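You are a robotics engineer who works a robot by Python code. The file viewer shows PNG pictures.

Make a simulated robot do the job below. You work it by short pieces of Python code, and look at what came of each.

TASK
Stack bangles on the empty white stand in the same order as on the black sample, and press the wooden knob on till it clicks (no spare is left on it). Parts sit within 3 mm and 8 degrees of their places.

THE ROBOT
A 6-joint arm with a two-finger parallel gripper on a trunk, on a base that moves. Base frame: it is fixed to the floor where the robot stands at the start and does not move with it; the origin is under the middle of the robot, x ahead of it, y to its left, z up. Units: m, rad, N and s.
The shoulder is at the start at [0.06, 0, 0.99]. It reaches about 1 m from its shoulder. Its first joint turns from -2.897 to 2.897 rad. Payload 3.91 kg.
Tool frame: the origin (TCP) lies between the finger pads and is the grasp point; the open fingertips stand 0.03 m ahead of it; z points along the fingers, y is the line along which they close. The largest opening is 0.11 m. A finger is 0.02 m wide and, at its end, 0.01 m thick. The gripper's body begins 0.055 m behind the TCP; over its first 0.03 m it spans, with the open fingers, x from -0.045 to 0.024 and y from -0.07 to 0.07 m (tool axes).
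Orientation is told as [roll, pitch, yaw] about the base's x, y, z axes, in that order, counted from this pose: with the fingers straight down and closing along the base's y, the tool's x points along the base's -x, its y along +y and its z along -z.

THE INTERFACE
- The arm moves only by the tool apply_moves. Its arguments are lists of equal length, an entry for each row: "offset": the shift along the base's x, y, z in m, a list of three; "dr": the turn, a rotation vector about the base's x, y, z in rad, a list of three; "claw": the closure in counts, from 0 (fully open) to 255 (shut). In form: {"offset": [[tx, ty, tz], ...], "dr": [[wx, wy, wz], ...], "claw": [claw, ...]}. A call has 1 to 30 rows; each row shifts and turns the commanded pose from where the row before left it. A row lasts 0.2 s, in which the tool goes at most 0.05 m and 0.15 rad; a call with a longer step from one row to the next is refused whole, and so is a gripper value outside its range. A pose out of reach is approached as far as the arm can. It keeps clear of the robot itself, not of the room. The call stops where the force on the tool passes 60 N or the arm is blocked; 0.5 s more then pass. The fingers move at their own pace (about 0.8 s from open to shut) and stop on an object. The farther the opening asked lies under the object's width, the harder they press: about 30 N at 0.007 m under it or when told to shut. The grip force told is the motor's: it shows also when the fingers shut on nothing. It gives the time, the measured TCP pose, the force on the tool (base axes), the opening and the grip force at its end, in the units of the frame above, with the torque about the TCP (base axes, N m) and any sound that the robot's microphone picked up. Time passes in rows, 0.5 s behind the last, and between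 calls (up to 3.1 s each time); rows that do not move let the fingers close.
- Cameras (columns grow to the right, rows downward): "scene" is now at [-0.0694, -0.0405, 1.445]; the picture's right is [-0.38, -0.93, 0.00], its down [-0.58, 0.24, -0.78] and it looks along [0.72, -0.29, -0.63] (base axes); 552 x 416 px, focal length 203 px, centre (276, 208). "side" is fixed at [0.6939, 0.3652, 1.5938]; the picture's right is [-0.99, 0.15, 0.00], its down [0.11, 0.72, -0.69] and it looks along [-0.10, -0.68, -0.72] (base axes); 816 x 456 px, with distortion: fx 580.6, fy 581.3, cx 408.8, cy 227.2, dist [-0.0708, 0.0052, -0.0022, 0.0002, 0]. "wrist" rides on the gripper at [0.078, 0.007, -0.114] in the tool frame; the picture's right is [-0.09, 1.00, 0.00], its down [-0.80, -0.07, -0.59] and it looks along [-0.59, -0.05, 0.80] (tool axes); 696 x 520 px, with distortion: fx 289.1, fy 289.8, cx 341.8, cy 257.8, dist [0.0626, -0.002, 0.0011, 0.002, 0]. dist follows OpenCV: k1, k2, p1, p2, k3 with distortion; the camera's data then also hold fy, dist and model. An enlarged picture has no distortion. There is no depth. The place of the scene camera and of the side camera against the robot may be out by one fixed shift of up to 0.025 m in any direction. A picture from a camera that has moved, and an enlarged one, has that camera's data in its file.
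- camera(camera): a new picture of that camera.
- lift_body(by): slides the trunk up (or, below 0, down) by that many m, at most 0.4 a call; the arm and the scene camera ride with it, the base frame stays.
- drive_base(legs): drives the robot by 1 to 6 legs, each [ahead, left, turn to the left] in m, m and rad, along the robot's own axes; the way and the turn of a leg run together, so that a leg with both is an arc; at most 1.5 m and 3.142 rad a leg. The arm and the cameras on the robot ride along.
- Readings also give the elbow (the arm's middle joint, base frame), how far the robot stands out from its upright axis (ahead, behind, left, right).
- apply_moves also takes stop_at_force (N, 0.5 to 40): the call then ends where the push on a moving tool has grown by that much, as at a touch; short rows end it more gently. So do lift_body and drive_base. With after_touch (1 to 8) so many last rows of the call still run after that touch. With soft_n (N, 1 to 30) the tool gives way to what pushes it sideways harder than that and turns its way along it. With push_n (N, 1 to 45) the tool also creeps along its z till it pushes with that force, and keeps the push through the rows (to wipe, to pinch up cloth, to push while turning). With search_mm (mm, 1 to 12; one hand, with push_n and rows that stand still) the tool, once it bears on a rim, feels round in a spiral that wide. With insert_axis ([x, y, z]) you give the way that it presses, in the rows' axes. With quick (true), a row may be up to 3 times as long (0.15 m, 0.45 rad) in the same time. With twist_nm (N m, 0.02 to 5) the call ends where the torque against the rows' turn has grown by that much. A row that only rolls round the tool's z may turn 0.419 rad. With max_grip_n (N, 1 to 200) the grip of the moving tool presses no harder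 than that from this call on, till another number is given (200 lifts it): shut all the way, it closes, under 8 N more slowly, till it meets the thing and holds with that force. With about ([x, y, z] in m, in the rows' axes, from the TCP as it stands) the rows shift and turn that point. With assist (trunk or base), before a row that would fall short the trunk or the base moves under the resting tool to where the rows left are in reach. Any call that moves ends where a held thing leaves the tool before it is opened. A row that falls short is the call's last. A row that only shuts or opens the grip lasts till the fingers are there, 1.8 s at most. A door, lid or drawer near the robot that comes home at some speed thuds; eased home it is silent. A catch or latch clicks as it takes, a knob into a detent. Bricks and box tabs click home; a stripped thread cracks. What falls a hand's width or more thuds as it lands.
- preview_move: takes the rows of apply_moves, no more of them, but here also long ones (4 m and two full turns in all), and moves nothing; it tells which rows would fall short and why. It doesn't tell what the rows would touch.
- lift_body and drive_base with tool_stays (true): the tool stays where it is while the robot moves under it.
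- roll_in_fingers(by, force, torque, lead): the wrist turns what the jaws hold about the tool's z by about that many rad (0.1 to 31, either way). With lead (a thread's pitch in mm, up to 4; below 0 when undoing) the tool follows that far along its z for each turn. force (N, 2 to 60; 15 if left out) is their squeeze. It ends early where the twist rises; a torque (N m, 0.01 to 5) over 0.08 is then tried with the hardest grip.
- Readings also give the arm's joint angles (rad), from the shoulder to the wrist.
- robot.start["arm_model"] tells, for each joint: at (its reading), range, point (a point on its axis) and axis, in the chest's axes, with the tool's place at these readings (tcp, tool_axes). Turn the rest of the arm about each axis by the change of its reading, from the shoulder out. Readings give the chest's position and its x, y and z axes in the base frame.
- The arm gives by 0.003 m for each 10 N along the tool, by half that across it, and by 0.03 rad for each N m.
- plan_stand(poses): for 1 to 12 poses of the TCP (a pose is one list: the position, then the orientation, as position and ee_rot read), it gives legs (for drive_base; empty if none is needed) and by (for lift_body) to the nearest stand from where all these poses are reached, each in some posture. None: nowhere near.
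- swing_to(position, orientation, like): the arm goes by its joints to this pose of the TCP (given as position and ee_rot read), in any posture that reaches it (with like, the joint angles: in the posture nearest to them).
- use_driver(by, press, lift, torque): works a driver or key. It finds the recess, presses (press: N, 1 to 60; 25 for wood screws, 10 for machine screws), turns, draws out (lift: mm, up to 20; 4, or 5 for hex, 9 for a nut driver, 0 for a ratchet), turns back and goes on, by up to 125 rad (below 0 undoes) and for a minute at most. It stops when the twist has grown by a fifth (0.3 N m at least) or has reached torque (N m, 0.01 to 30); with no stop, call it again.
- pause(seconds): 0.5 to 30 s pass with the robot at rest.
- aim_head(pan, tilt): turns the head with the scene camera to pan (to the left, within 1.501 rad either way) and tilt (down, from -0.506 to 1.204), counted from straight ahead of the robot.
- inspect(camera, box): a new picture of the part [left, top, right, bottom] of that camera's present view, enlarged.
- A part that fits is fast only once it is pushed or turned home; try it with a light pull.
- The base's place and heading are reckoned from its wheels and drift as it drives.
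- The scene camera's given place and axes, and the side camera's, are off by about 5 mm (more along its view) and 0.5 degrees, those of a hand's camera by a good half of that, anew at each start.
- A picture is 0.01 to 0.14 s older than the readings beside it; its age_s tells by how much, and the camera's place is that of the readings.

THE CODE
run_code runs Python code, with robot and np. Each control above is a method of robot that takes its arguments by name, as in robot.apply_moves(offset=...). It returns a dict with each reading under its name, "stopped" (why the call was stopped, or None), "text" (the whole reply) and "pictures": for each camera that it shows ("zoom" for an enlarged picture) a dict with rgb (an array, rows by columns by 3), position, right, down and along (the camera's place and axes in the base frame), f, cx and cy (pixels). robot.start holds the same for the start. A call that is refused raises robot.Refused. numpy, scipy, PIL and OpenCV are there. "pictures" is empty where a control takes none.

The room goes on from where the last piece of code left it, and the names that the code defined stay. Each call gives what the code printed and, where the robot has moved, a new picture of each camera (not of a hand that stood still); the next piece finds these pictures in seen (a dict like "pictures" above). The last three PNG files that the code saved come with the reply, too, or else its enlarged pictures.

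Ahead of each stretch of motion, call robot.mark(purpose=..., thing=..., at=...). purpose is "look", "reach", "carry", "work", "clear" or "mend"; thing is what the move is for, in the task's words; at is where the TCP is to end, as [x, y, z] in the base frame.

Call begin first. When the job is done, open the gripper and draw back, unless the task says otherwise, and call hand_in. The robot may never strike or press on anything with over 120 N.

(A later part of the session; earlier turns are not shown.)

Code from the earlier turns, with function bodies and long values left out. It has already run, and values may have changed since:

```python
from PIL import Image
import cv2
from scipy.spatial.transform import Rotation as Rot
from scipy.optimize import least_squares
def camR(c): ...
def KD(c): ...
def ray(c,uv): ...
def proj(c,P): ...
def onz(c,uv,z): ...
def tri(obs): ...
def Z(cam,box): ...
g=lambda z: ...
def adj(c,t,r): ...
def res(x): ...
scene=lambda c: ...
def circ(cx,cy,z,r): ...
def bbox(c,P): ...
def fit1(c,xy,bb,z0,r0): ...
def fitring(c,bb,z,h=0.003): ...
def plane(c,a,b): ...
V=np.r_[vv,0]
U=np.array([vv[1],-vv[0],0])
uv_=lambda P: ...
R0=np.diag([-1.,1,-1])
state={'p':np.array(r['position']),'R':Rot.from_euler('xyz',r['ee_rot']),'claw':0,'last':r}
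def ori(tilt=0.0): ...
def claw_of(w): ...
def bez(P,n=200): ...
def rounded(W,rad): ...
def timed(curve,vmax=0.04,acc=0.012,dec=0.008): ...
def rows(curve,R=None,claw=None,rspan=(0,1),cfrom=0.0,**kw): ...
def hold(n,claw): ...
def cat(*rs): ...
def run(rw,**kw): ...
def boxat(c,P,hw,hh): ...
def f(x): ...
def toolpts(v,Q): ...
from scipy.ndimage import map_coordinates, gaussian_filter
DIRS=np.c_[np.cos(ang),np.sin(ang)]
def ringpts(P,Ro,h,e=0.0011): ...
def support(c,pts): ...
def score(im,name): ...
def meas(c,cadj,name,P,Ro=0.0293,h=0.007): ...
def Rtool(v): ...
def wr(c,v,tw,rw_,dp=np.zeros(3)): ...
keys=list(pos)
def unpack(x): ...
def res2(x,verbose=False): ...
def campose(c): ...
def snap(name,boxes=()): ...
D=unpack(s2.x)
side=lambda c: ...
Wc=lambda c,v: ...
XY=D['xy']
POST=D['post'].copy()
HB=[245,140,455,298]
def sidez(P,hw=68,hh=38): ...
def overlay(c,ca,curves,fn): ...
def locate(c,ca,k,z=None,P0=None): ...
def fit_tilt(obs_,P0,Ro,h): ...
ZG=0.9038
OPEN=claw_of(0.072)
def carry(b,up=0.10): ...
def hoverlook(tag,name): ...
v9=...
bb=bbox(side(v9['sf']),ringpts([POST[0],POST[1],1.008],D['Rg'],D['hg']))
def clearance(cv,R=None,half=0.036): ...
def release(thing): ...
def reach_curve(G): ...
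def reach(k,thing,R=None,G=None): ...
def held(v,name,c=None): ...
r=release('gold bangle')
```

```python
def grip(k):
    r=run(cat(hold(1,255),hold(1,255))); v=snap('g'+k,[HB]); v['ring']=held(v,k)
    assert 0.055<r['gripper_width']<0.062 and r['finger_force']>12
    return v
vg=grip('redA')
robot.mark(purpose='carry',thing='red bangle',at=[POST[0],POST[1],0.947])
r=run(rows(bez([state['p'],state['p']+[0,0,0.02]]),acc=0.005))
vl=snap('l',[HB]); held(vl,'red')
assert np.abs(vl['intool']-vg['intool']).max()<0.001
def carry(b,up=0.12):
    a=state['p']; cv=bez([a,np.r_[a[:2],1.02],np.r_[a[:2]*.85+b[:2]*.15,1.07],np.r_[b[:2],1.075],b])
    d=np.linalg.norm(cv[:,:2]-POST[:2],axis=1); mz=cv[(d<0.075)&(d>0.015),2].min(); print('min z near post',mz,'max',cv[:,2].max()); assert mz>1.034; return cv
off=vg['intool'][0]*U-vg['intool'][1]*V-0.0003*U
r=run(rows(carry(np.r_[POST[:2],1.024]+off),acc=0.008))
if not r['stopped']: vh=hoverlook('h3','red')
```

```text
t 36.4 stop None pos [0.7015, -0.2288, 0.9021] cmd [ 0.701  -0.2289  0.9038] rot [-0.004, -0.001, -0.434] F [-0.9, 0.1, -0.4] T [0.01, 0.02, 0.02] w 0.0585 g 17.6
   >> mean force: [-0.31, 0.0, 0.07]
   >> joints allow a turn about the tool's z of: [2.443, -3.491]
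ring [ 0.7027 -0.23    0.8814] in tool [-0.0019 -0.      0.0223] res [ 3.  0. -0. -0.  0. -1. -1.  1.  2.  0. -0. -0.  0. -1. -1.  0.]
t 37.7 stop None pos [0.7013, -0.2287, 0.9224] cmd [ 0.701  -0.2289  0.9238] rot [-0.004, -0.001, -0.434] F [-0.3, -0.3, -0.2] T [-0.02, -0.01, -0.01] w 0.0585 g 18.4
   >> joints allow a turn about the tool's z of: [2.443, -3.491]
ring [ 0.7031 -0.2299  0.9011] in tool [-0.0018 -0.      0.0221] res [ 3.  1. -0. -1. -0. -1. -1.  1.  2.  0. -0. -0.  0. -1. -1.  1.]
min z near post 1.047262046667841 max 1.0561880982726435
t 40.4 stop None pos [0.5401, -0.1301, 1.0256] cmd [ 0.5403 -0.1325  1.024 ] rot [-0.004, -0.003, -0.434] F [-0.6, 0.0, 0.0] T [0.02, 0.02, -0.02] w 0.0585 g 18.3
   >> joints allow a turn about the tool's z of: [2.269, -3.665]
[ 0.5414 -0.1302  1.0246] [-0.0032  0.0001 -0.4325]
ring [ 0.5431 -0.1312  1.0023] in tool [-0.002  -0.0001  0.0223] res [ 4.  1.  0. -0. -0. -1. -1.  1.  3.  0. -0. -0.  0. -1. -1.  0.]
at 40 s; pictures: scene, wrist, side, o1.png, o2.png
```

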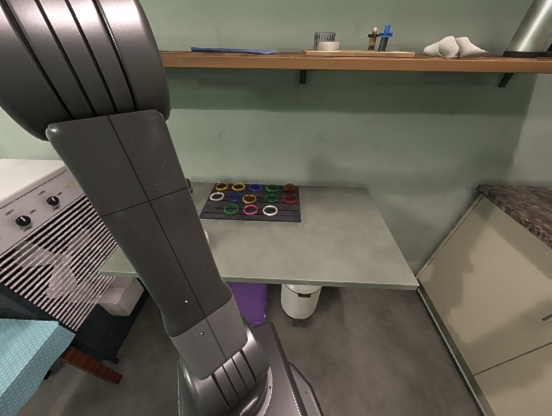

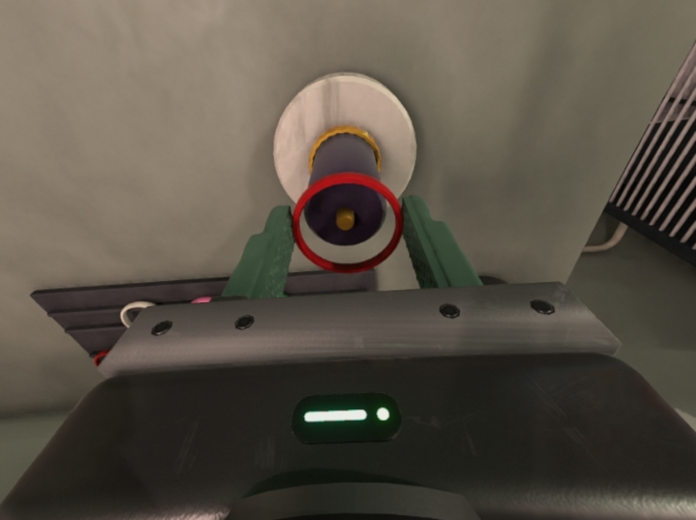

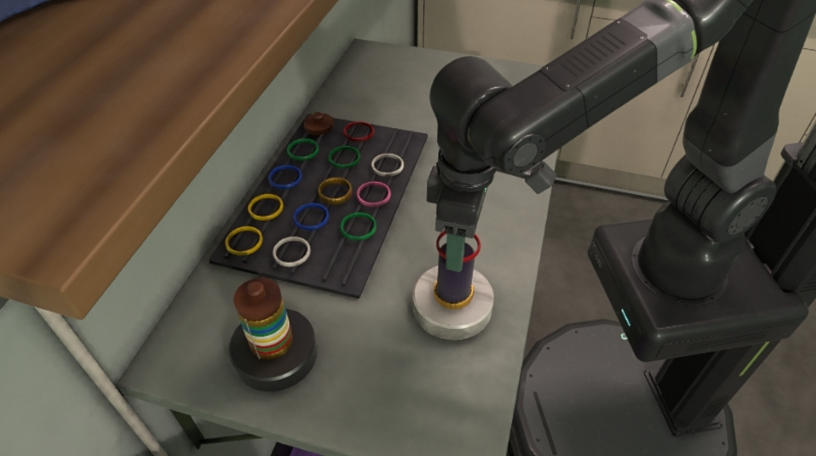

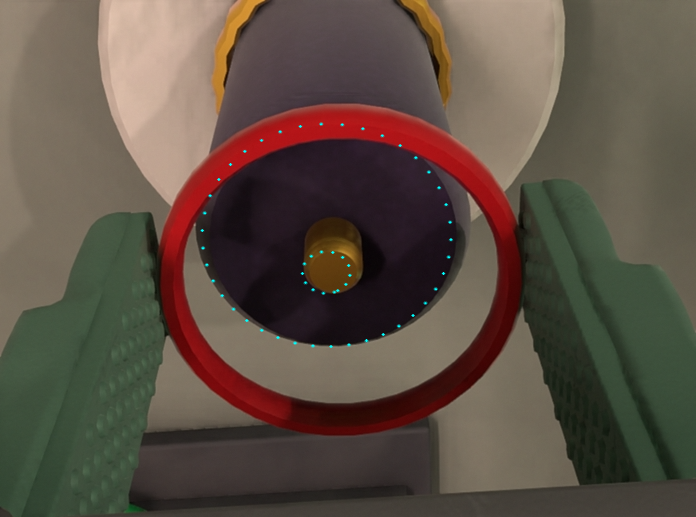

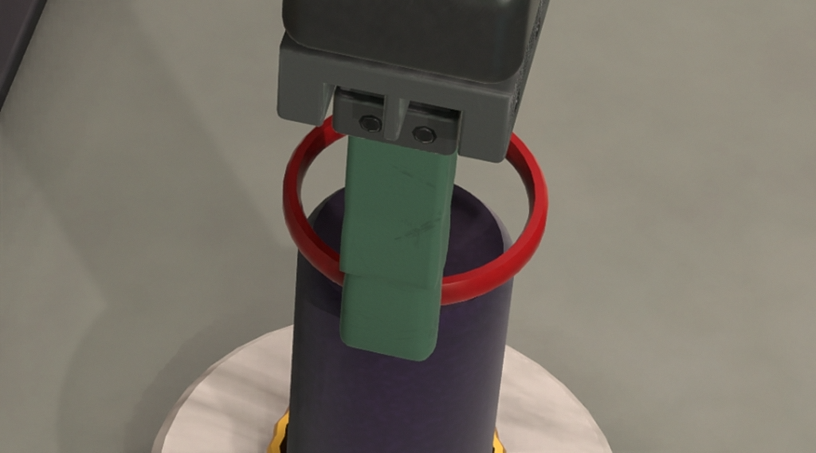

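```python
def pinpts(P): return np.r_[circ(P[0],P[1],P[2],0.005),circ(P[0],P[1],P[2]+0.0085,0.005),circ(P[0],P[1],P[2]+0.0102,0.004)]
def findpin(v):
    c=v['zooms'][0]; ca=Wc(c,v); q=proj(ca,POST+[0,0,0.005])[0]
    im=gaussian_filter(c['rgb'].astype(float),(.8,.8,0)); m=((im[...,1]-im[...,2])>6)&((im[...,0]-im[...,2])>18)
    nl,lab,st,cen=cv2.connectedComponentsWithStats(m.astype(np.uint8)); e=np.linalg.norm(cen-q,axis=1)+1e3*((st[:,4]<2000)|(st[:,4]>6000)); i=e.argmin()
    if e[i]>30: print('no pin'); return None
    yy,xx=np.nonzero(lab==i); ms=(np.c_[xx,yy]@DIRS.T).max(0)
    s=least_squares(lambda x:support(ca,pinpts(np.r_[x,POST[2]]))-ms,POST[:2],x_scale=.003,loss='soft_l1'); print('pin',s.x,np.abs(s.fun).max().round(1)); return s.x
BASE=0.8945
def insert(vh,stack,h,rel=None):
    pn=findpin(vh); ring=vh['p']+(vh['rel'] if rel is None else rel); err=ring[:2]-pn; print('err u,v',err@U[:2],err@V[:2]); assert np.linalg.norm(err)<0.004
    z=max(0.947,BASE+stack+0.03+0.0015)
    a=state['p']; T=np.r_[a[:2]-err*0.9,z]; zc=max(a[2]-0.010,z+0.002)
    cv=np.r_[bez([a,np.r_[T[:2],a[2]-0.003],np.r_[T[:2],zc]]),T[None]]
    r=run(rows(cv,vmax=0.005,acc=0.005,dec=0.004),stop_at_force=5)
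    return r,snap('in',[HB])
r,vi=insert(vh,0.013,0.007)
if not r['stopped']:
    d=np.abs((score(vi['zooms'][0]['rgb'],'red')>0)[95:150,300:380].astype(int)-(score(vh['zooms'][0]['rgb'],'red')>0)[95:150,300:380]).mean(); print('shift in pads',d)
    if d<0.2:
        release('red bangle'); v=reach('greenA','green bangle'); st=sidez(POST-[0,0,0.05],76,43)
```

```text
pin [ 0.5429 -0.1323] 0.7
err u,v -0.0002637342517512877 0.0011369833082278465
t 44.2 stop stopped in row 16: the force on the tool changed by as much as was asked; the commanded pose now lies on the row's line, as far along as the tool got pos [0.5406, -0.1321, 0.9553] cmd [ 0.5406 -0.1321  0.9553] rot [0.002, -0.002, -0.434] F [1.9, 0.9, 0.1] T [0.0, -0.01, 0.01] w 0.0585 g 18.1
   >> joints allow a turn about the tool's z of: [2.269, -3.665]
   >> stopped in row 16: the force on the tool changed by as much as was asked; the commanded pose now lies on the row's line, as far along as the tool got
at 44 s; pictures: scene, wrist, side, 103_zoom.png
```

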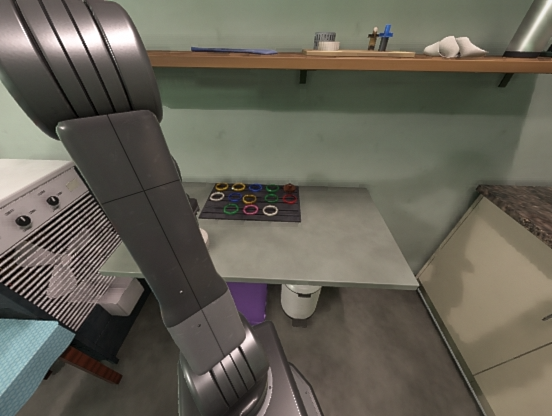

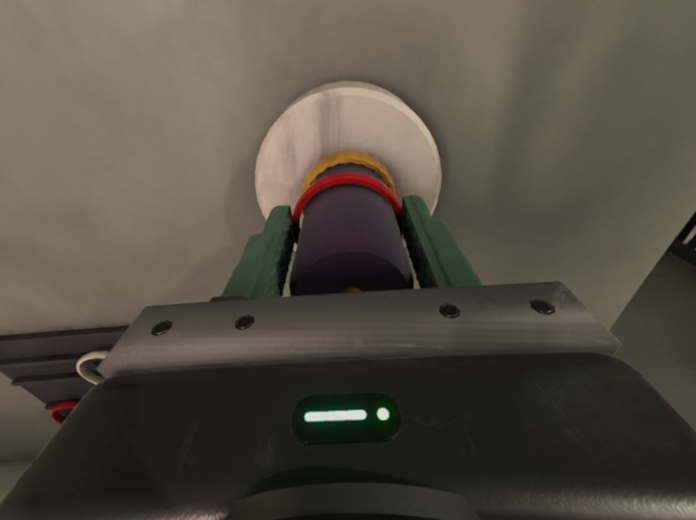

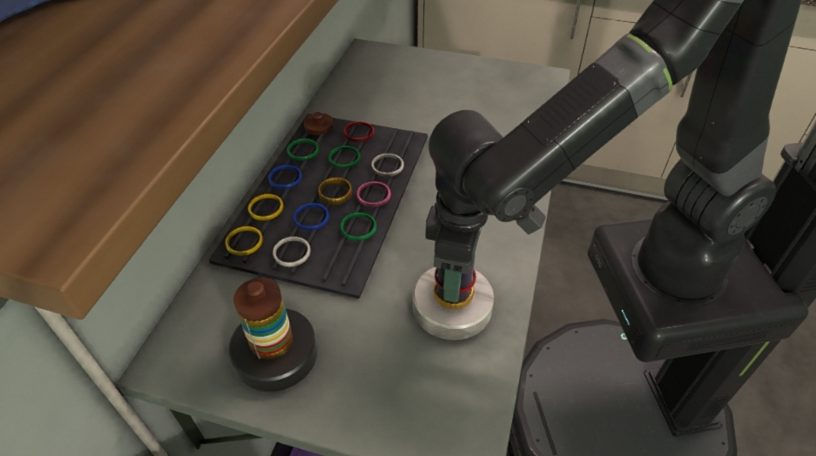

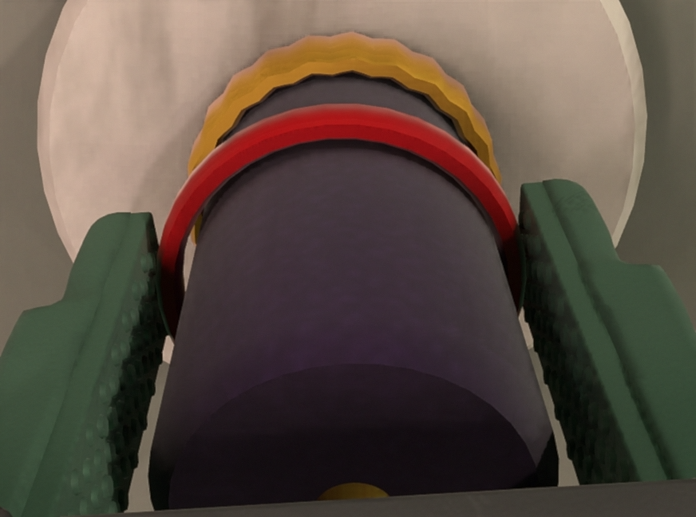

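```python
st2=sidez(POST-[0,0,0.05],76,43)
print(vi['p'],vi['rot'])
print(bbox(side(st2),ringpts([POST[0],POST[1],vi['p'][2]-0.0223],D['Ro'],D['h'])))
yy,xx=np.nonzero(score(st2['rgb'],'red')>30); print(xx.min(),xx.max(),yy.max())
def standshift(a,b):
    out=[]
    for sl in (slice(165,215),slice(585,635)):
        A=a['rgb'][325:375,sl].astype(float).mean((0,2)); B=b['rgb'][325:375,sl].astype(float).mean((0,2))
        f=lambda Y:(np.abs(np.diff(Y))**3*np.arange(len(Y)-1)).sum()/(np.abs(np.diff(Y))**3).sum()
        out.append(round(f(B)-f(A),2))
    return out
st0=st; print('stand shift px',standshift(st0,st2))
```

```text
[ 0.5392 -0.1332  0.9569] [ 0.003  -0.0021 -0.4315]
[296.1592 143.6778 516.7407 326.3719]
430 517 319
stand shift px [np.float64(-0.15), np.float64(0.13)]
at 44 s; pictures: 105_zoom.png
```

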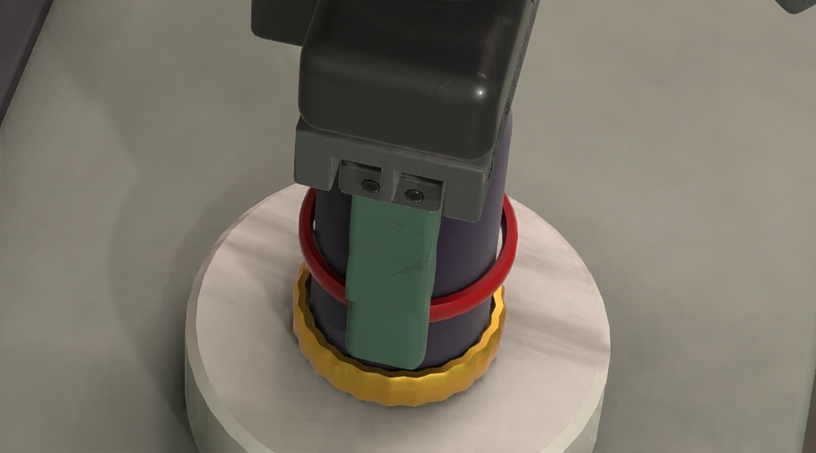

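```python
r=run(dict(offset=[[0.0005,0.0005,-0.0045],[0,0,-0.0045]],dr=[[0,0,0]]*2,claw=[255]*2),stop_at_force=5)
def resync():
    c=robot.camera(camera='wrist')['pictures']['wrist']; pp,rr=campose(c); state['p']=(pp+np.array(state['last']['position']))/2; state['R']=ori(); print('resync',state['p'])
if not r['stopped']:
    release('red bangle'); resync(); v=reach('greenA','green bangle'); st=sidez(POST-[0,0,0.05],76,43); print(standshift(st0,st))
```

```text
t 45.3 stop stopped in row 2: the force on the tool changed by as much as was asked; the commanded pose now lies on the row's line, as far along as the tool got pos [0.5405, -0.1326, 0.952] cmd [ 0.5405 -0.1326  0.952 ] rot [0.003, -0.004, -0.434] F [1.4, 0.9, -0.7] T [0.05, 0.0, -0.01] w 0.0585 g 17.9
   >> joints allow a turn about the tool's z of: [2.269, -3.665]
   >> stopped in row 2: the force on the tool changed by as much as was asked; the commanded pose now lies on the row's line, as far along as the tool got
at 45 s; pictures: scene, wrist, side
```

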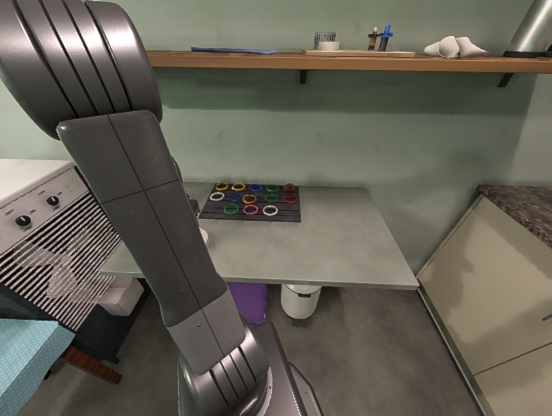

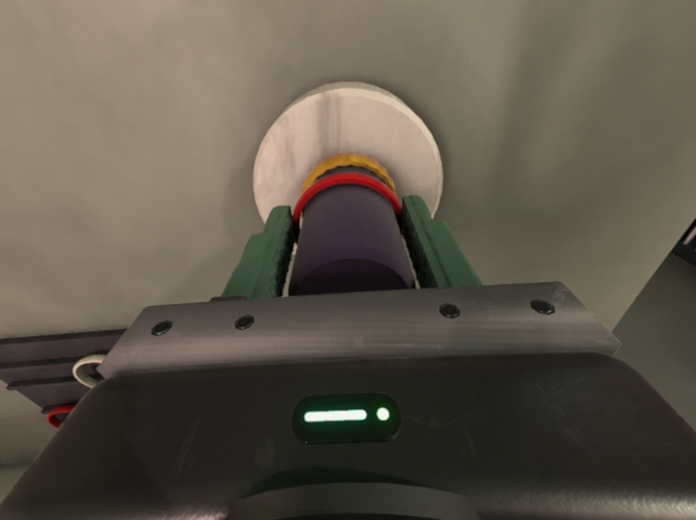

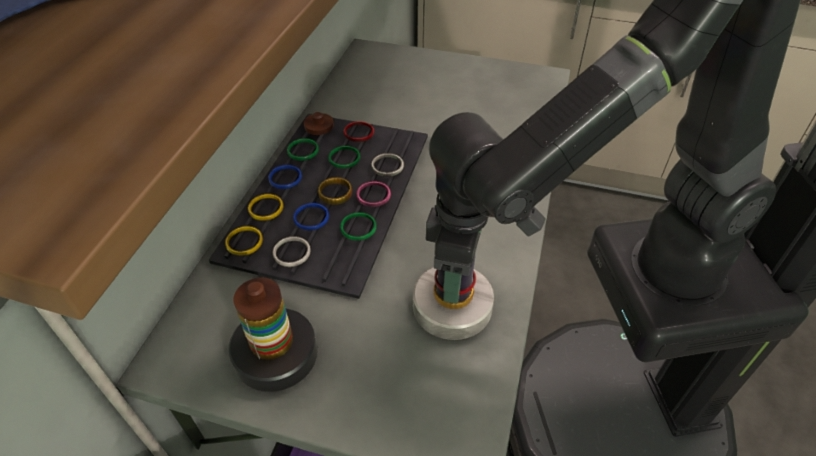

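```python
state['p']=np.array([0.5406,-0.1330,0.9525]); state['R']=ori()
def run(rw,**kw):
    p0=state['p'].copy(); r=robot.apply_moves(**rw,**kw)
    if r['stopped'] and "row's line" in r['stopped']:
        P=np.r_[p0[None],p0+np.cumsum(rw['offset'],0)]; t=np.linspace(0,len(P)-1,2000); C=np.stack([np.interp(t,np.arange(len(P)),P[:,k]) for k in range(3)],1)
        state['p']=C[np.linalg.norm(C-r['position'],axis=1).argmin()]
    elif r['stopped']:
        state['p']=np.array(r['position']); state['R']=Rot.from_euler('xyz',r['ee_rot'])
    else:
        state['p']=p0+np.sum(rw['offset'],0)
        for d in rw['dr']: state['R']=Rot.from_rotvec(d)*state['R']
    state['claw']=rw['claw'][-1]; state['last']=r
    print('t',r['time_s'],'stop',r['stopped'],'pos',r['position'],'cmd',state['p'],'rot',r['ee_rot'],'F',r['contact_force'],'T',r['wrist_torque'],'w',r['gripper_width'],'g',r['finger_force'])
    known=('time_s','position','ee_rot','contact_force','wrist_torque','gripper_width','finger_force','joint','elbow','trunk travel','robot x','stands out','chest','head pan','stopped')
    for l in r['text'].splitlines():
        if not l.startswith(known): print('   >>',l)
    return r
release('red bangle'); v=reach('greenA','green bangle'); st=sidez(POST-[0,0,0.05],76,43); print(standshift(st0,st))
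```

```text
t 46.0 stop None pos [0.5397, -0.1337, 0.9526] cmd [ 0.5406 -0.133   0.9525] rot [0.003, -0.004, -0.434] F [-0.7, 0.1, -0.3] T [0.02, -0.03, -0.01] w 0.0723 g 0.0
   >> mean force: [0.73, 0.68, -0.3]
clearance 0.007775302371650292
Traceback (most recent call last):
  File "code28", line 19, in <module>
    release('red bangle'); v=reach('greenA','green bangle'); st=sidez(POST-[0,0,0.05],76,43); print(standshift(st0,st))
                             ~~~~~^^^^^^^^^^^^^^^^^^^^^^^^^
  File "code23", line 15, in reach
    cv=reach_curve(G); cl=clearance(cv); print('clearance',cl); assert cl>0.008
                                                                       ^^^^^^^^
AssertionError
at 46 s; pictures: scene, wrist, side
```

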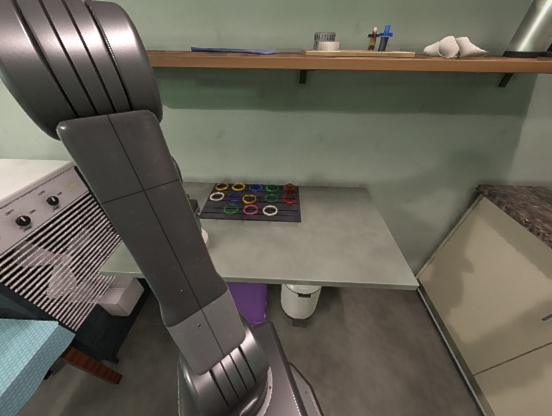

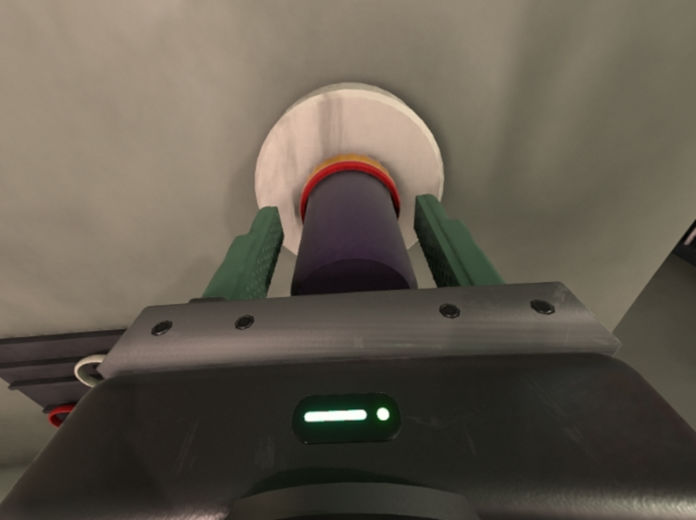

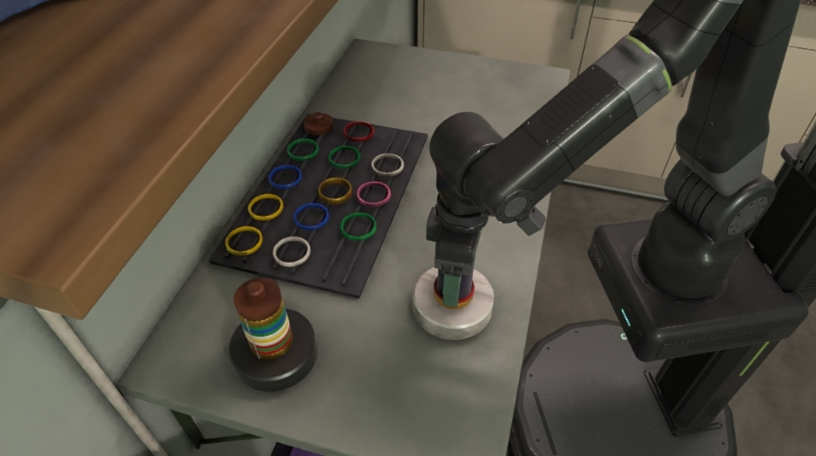

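```python
def reach_curve(G):
    a=state['p']; b=np.r_[a[:2],max(1.0,a[2]+0.008)]; top=max(1.05,b[2]+0.04)
    return np.r_[a[None],bez([b,np.r_[a[:2],top],np.r_[a[:2]*.8+G[:2]*.2,top]+0.03*U,np.r_[G[:2],1.02],G+[0,0,0.025]]),G[None]]
def reach(k,thing,R=None,G=None):
    G=np.r_[XY[k],ZG] if G is None else G
    cv=reach_curve(G); cl=clearance(cv); print('clearance',cl); assert cl>0.008
    rw=cat(rows(cv,R=R or ori(),claw=OPEN,rspan=(0.25,0.8),dec=0.006),hold(1,OPEN))
    pv=robot.preview_move(**rw)['text']; assert 'every row' in pv,pv
    robot.mark(purpose='reach',thing=thing,at=G.tolist())
    r=run(rw); assert not r['stopped']; v=snap('pre'+k,[HB]); v['ring']=held(v,k); return v
def take(k,thing,stack,v):
    assert v['ring'] is not None and np.abs(v['intool'][:2]).max()<0.0035 and v['intool'][2]<0.024
    vg=grip(k); rel=(vg if vg['ring'] is not None else v)['rel']
    robot.mark(purpose='carry',thing=thing,at=[POST[0],POST[1],max(0.947,BASE+stack+0.0315)])
    a=state['p']; b=np.r_[POST[:2]-rel[:2],1.024]; a2=a+[0,0,0.015]
    cv=np.r_[a[None],bez([a2,np.r_[a[:2],1.02],np.r_[a[:2]*.85+b[:2]*.15,1.065],np.r_[b[:2],1.072],b])]
    d=np.linalg.norm(cv[:,:2]-POST[:2],axis=1); assert cv[(d<0.075)&(d>0.015),2].min()>1.036
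    r=run(rows(cv,acc=0.006)); assert not r['stopped']
    vh=hoverlook('h'+k,k); vh['rel0']=rel; return vh
v=reach('greenA','green bangle'); st=sidez(POST-[0,0,0.05],76,43); print(standshift(st0,st)); Image.fromarray(st['rgb']).save('st.png')
vh=take('greenA','green bangle',0.020,v); findpin(vh)
```

```text
clearance 0.00914262823273408
t 49.7 stop None pos [0.667, -0.303, 0.9044] cmd [ 0.6677 -0.304   0.9038] rot [0.003, -0.002, -0.434] F [0.1, -0.1, -0.1] T [-0.03, -0.01, -0.03] w 0.0723 g 0.1
ring [ 0.6681 -0.3032  0.8821] in tool [-0.0009  0.0005  0.023 ] res [ 0.  1.  0.  0.  0. -1. -0.  0. -1.  1.  1. -0.  0. -1. -1. -0.]
[np.float64(0.94), np.float64(0.5)]
t 51.1 stop None pos [0.667, -0.3025, 0.9049] cmd [ 0.6677 -0.304   0.9038] rot [0.003, 0.0, -0.434] F [-1.2, -0.1, 0.5] T [0.0, -0.04, -0.01] w 0.0589 g 18.3
   >> mean force: [0.17, 0.21, 0.01]
ring [ 0.6684 -0.3047  0.8811] in tool [-0.0012 -0.0001  0.0237] res [ 2.  0. -0.  0.  0. -1. -0. -0. -0.  1.  0.  0.  0. -1. -1. -0.]
t 54.3 stop None pos [0.5418, -0.1335, 1.0249] cmd [ 0.5413 -0.1329  1.024 ] rot [0.003, 0.0, -0.434] F [0.4, 0.9, 0.4] T [-0.01, 0.02, -0.03] w 0.0589 g 17.8
[ 0.541  -0.1332  1.0266] [ 0.0042  0.0012 -0.4318]
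ring [ 0.5425 -0.1339  1.0019] in tool [-0.0018 -0.0001  0.0247] res [ 2.  1.  1. -0. -0. -0. -1. -0.  0.  1.  1. -0.  0. -1. -1. -1.]
pin [ 0.5425 -0.1339] 1.1
at 54 s; pictures: scene, wrist, side, st.png, o1.png, o2.png
```

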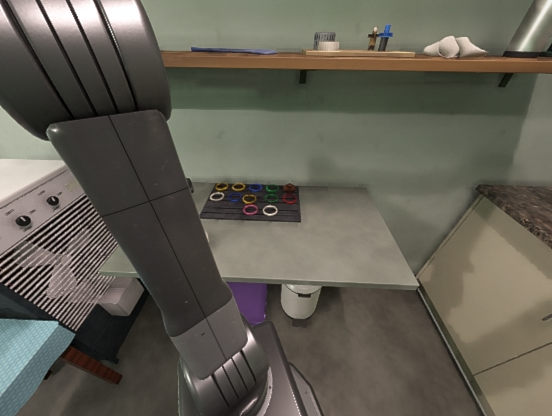

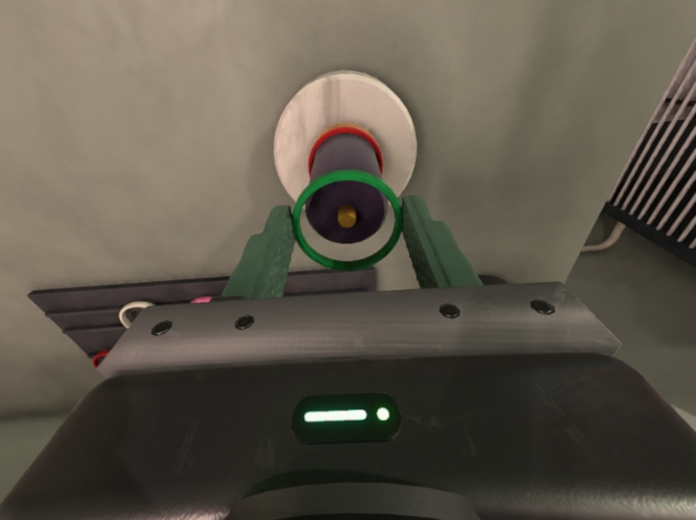

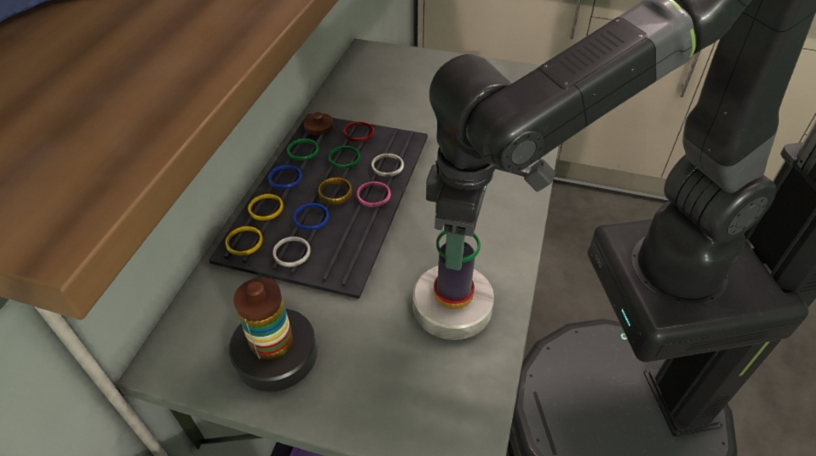

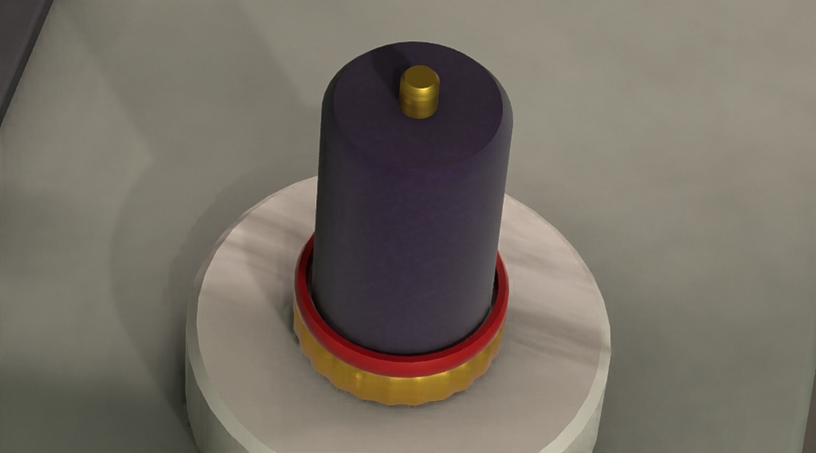

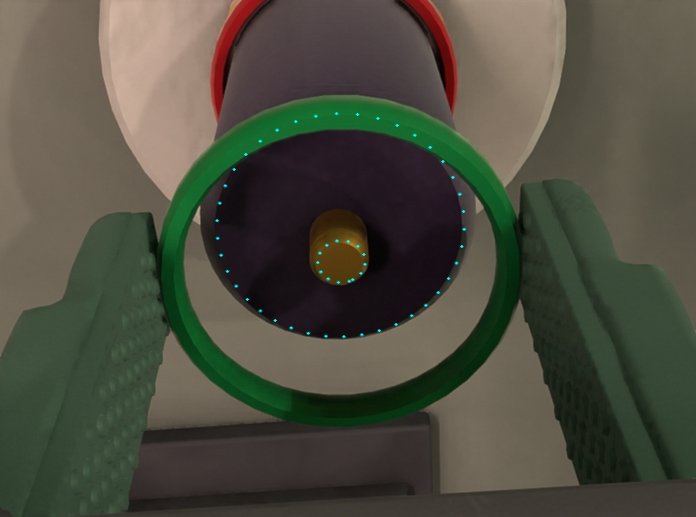

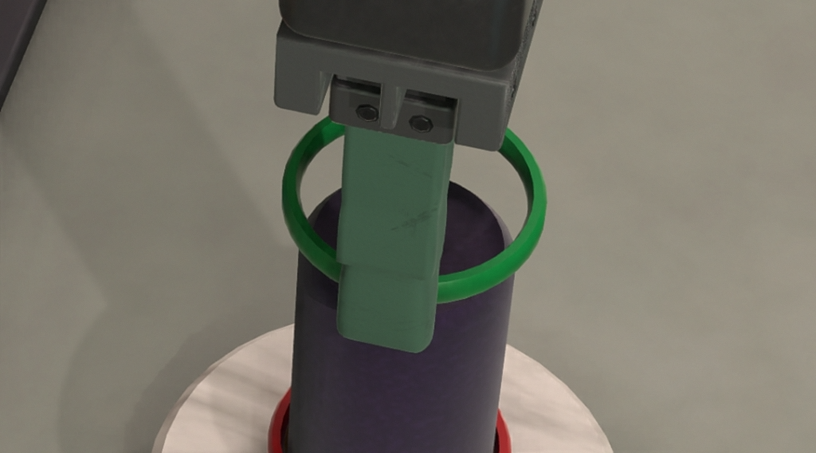

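```python
ZG=0.9034
def insert(vh,stack):
    pn=findpin(vh); ring=vh['p']+vh['rel0']; err=ring[:2]-pn-0.0003*U[:2]; print('err u,v',err@U[:2],err@V[:2]); assert np.linalg.norm(err)<0.004
    z=max(0.947,BASE+stack+0.03+0.0015)
    a=state['p']; T=np.r_[a[:2]-err*0.7,z]; zc=max(a[2]-0.010,z+0.002)
    cv=np.r_[bez([a,np.r_[T[:2],a[2]-0.003],np.r_[T[:2],zc]]),T[None]]
    r=run(rows(cv,vmax=0.005,acc=0.005,dec=0.004),stop_at_force=6)
    vi=snap('in',[HB]); k=vh['name'][1:]
    col=lambda v:np.nonzero((score(v['zooms'][0]['rgb'],k)>0)[60:170,335:345].mean(1)>.5)[0]
    ca,cb=col(vh),col(vi); sh=abs(ca.max()-cb.max()) if len(ca) and len(cb) else 99
    left=state['p'][2]-z; print('left to go',left,'shift in pads px',sh)
    return left<0.006 and sh<10
def stacklook():
    st=sidez(POST-[0,0,0.05],76,43); print('stand',standshift(st0,st)); Image.fromarray(st['rgb']).save('st.png'); return st
if insert(vh,0.020):
    release('green bangle'); v=reach('redB','red bangle'); stacklook(); vh=take('redB','red bangle',0.027,v); findpin(vh)
```

```text
pin [ 0.5425 -0.1339] 1.1
err u,v -0.0009069458847292474 3.411654537363641e-05
t 58.1 stop None pos [0.5408, -0.1314, 0.9445] cmd [ 0.5419 -0.1332  0.947 ] rot [0.002, 0.0, -0.434] F [0.2, -2.7, 0.6] T [-0.02, 0.02, -0.01] w 0.0589 g 17.5
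left to go 0.0 shift in pads px 6
t 59.5 stop None pos [0.541, -0.1313, 0.9444] cmd [ 0.5419 -0.1332  0.947 ] rot [0.0, 0.0, -0.434] F [-0.2, 0.3, -0.6] T [0.03, 0.01, 0.0] w 0.0717 g 0.0
   >> mean force: [0.24, -0.73, -0.18]
clearance 0.004640568549768708
Traceback (most recent call last):
  File "code30", line 17, in <module>
    release('green bangle'); v=reach('redB','red bangle'); stacklook(); vh=take('redB','red bangle',0.027,v); findpin(vh)
                               ~~~~~^^^^^^^^^^^^^^^^^^^^^
  File "code29", line 7, in reach
    cv=reach_curve(G); cl=clearance(cv); print('clearance',cl); assert cl>0.008
                                                                       ^^^^^^^^
AssertionError
at 60 s; pictures: scene, wrist, side, 125_zoom.png
```

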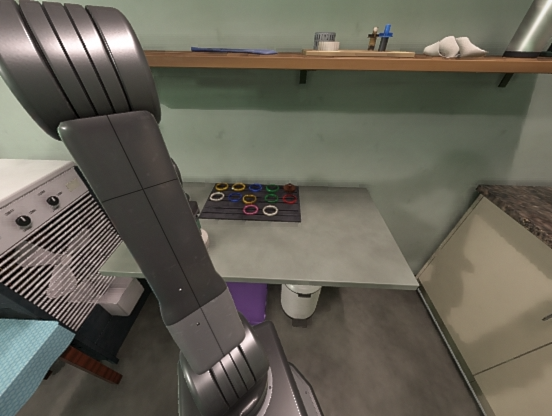

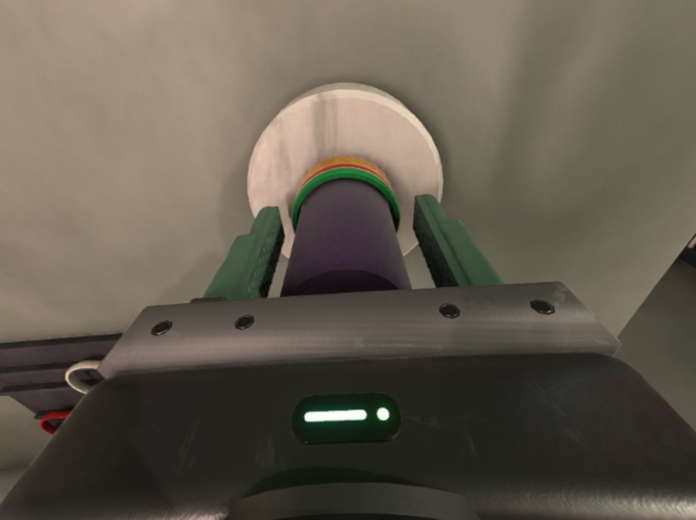

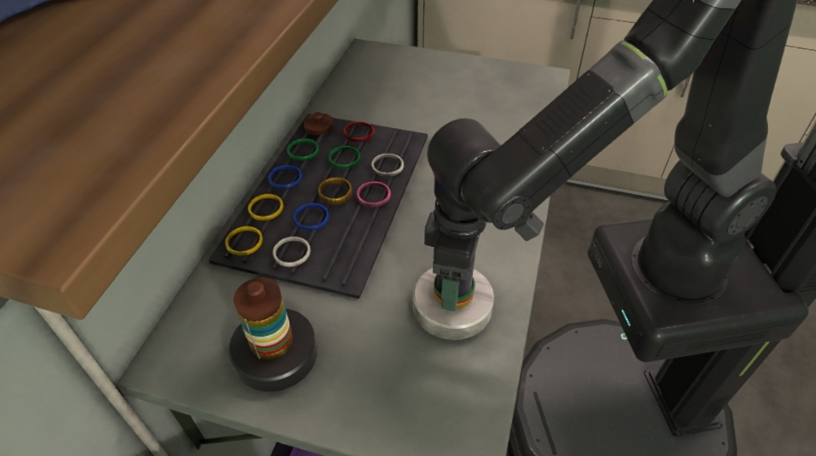

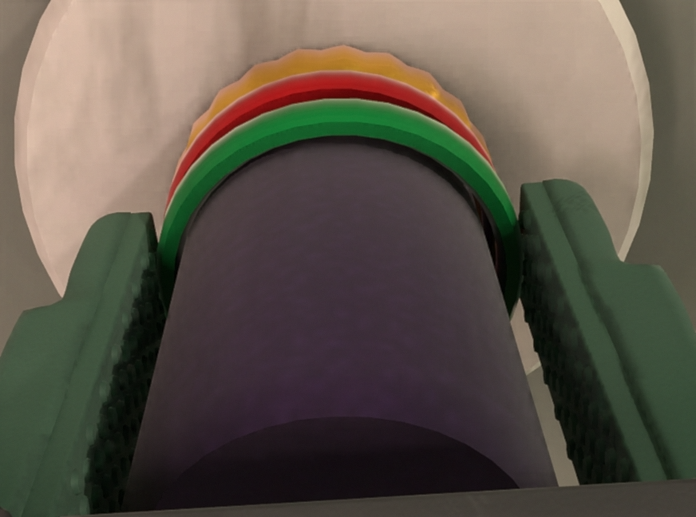

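```python
def reach_curve(G):
    a=state['p']; b=np.r_[a[:2],max(1.017,a[2]+0.008)]; top=1.06
    return np.r_[a[None],bez([b,np.r_[a[:2],top],np.r_[a[:2]*.85+G[:2]*.15,top]+0.03*U,np.r_[G[:2],1.02],G+[0,0,0.025]]),G[None]]
print({k:round(clearance(reach_curve(np.r_[XY[k],ZG])),4) for k in keys})
v=reach('redB','red bangle'); stacklook(); vh=take('redB','red bangle',0.027,v); findpin(vh)
```

```text
{'redA': np.float64(0.011), 'greenA': np.float64(0.011), 'pink': np.float64(0.011), 'whiteA': np.float64(0.011), 'goldA': np.float64(0.011), 'whiteB': np.float64(0.011), 'blueB': np.float64(0.011), 'goldB': np.float64(0.011), 'greenB': np.float64(0.011), 'redB': np.float64(0.011), 'yel1': np.float64(0.011), 'yel2': np.float64(0.011), 'blueC': np.float64(0.011), 'greenC': np.float64(0.011)}
clearance 0.010968944030479603
t 64.6 stop None pos [0.6421, -0.5631, 0.9035] cmd [ 0.643  -0.5627  0.9034] rot [0.002, 0.0, -0.434] F [0.3, -0.7, 0.3] T [-0.02, 0.0, 0.01] w 0.0717 g 0.2
ring [ 0.6419 -0.5635  0.8819] in tool [-0.0006  0.0001  0.0221] res [ 1.  0. -1.  0.  0. -0. -1.  0. -0.  1.  0. -0.  0. -1. -1.  0.]
stand [np.float64(0.65), np.float64(0.5)]
t 66.3 stop None pos [0.6419, -0.5627, 0.9034] cmd [ 0.643  -0.5627  0.9034] rot [0.001, 0.003, -0.433] F [-0.5, 0.3, 0.2] T [0.02, 0.0, -0.02] w 0.0587 g 17.7
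   >> mean force: [0.06, 0.21, 0.07]
ring [ 0.6417 -0.5617  0.8814] in tool [-0.0001 -0.      0.022 ] res [ 3.  0. -0. -0. -0. -1. -0.  2.  0.  0. -0. -0. -0. -1. -0.  0.]
t 70.6 stop None pos [0.5413, -0.1315, 1.0228] cmd [ 0.5422 -0.1334  1.024 ] rot [0.001, 0.001, -0.433] F [0.2, 0.1, -0.3] T [0.01, 0.0, 0.0] w 0.0587 g 17.5
[ 0.5411 -0.1332  1.0224] [ 0.0029  0.0014 -0.4328]
ring [ 0.5414 -0.1333  1.    ] in tool [-0.0003 -0.0001  0.0224] res [ 4.  1.  0. -0. -1. -1. -1.  1.  1.  0. -0. -0.  0. -1. -1.  0.]
pin [ 0.542  -0.1342] 1.0
at 71 s; pictures: scene, wrist, side, st.png, o1.png, o2.png
```

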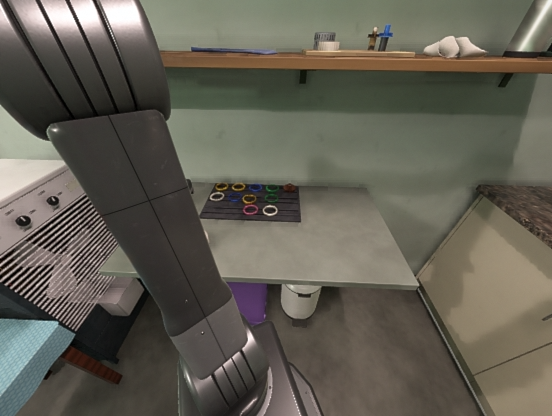

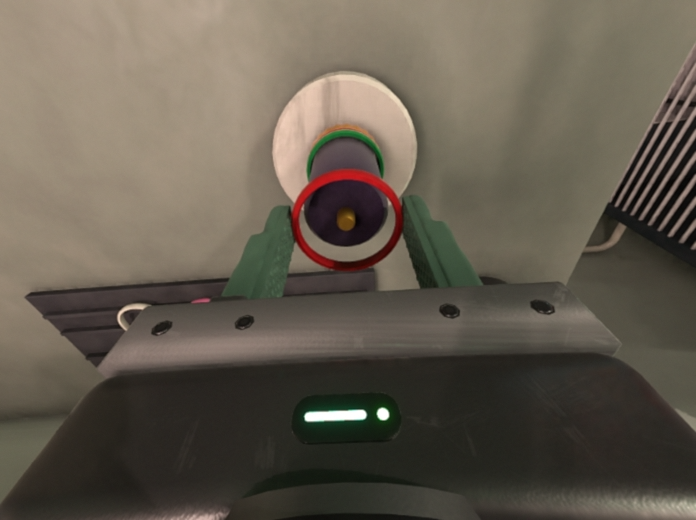

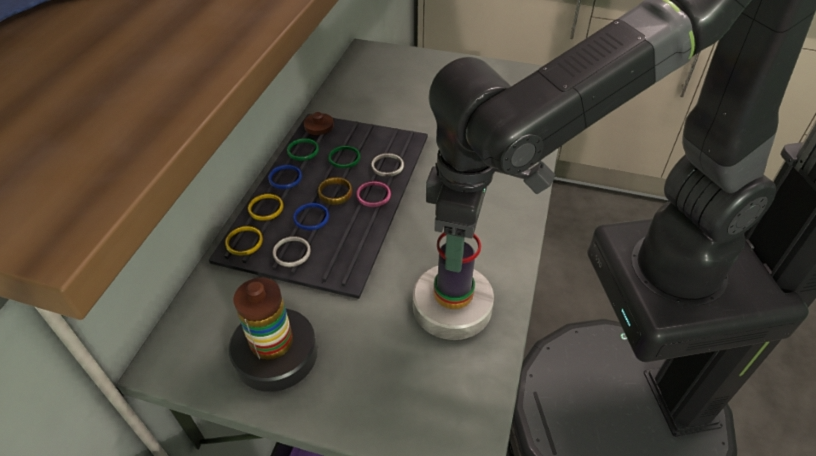

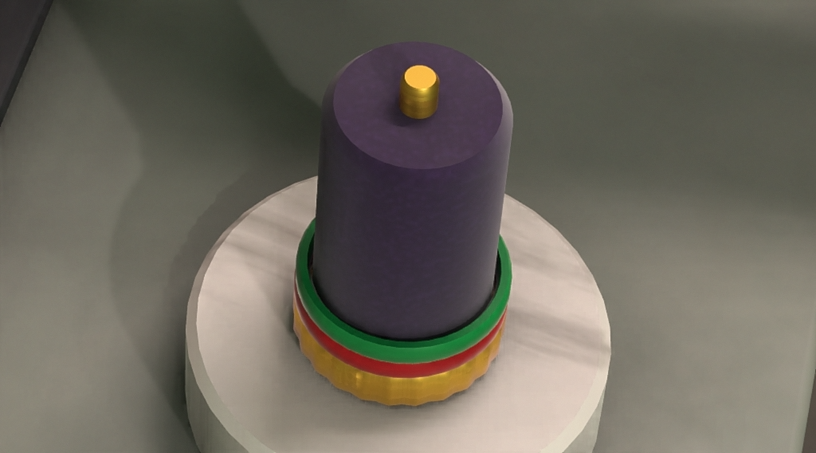

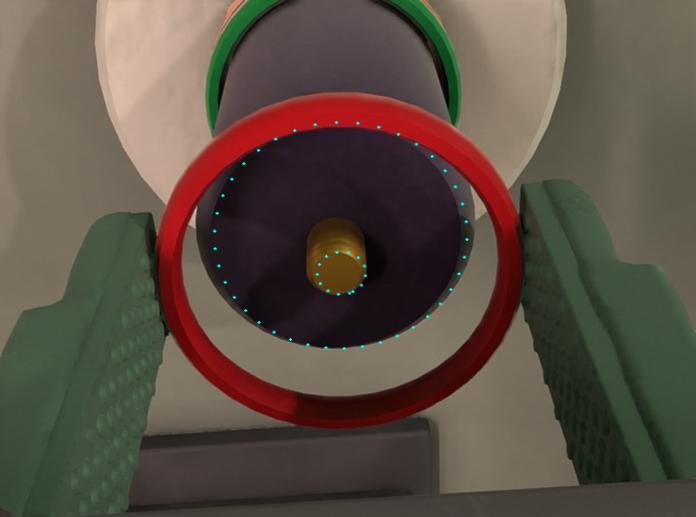

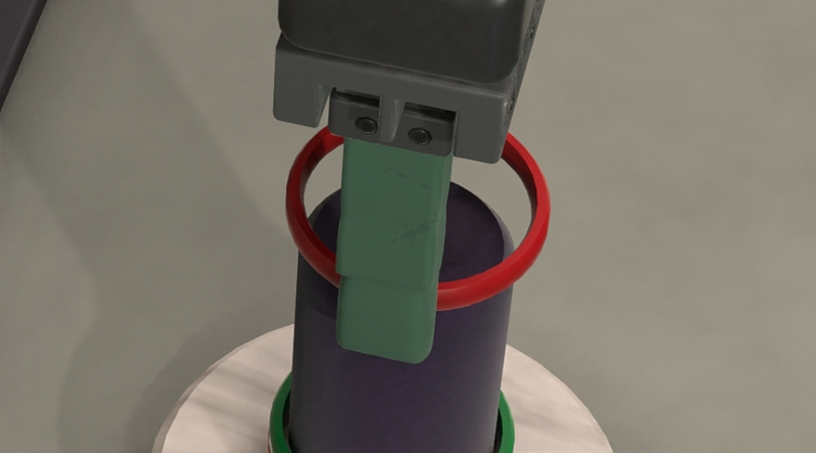

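```python
_score=score
def score(im,name):
    if name.startswith('white'): return gaussian_filter(im[...,0].astype(float),0.6)-97
    return _score(im,name)
if insert(vh,0.027):
    release('red bangle'); v=reach('whiteA','white bangle'); stacklook(); Image.fromarray(v['zooms'][0]['rgb']).save('o1.png')
```

```text
pin [ 0.542  -0.1342] 1.0
err u,v -0.0014131466073320118 0.0006439854711887433
t 74.8 stop None pos [0.5429, -0.134, 0.9514] cmd [ 0.5429 -0.1343  0.953 ] rot [0.001, 0.003, -0.433] F [-0.6, 0.5, 0.2] T [0.01, 0.04, 0.01] w 0.0587 g 17.4
left to go 0.0 shift in pads px 1
t 75.6 stop None pos [0.5432, -0.1346, 0.9525] cmd [ 0.5429 -0.1343  0.953 ] rot [0.0, 0.004, -0.433] F [-0.4, 0.5, 0.7] T [0.0, 0.0, 0.0] w 0.0724 g 0.0
   >> mean force: [-0.75, 0.75, 0.52]
clearance 0.010479337228136383
t 80.0 stop None pos [0.5993, -0.4531, 0.9029] cmd [ 0.5996 -0.453   0.9034] rot [0.001, 0.004, -0.433] F [-0.6, -0.5, 0.0] T [0.01, 0.01, 0.0] w 0.0724 g 0.0
ring [ 0.5998 -0.4536  0.8819] in tool [ 0.0008 -0.      0.0219] res [ 0.  1. -0. -0.  0. -1. -1.  1. -0.  1.  0. -0.  0. -1. -1.  1.]
stand [np.float64(0.71), np.float64(0.49)]
at 80 s; pictures: scene, wrist, side, st.png, o1.png
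```

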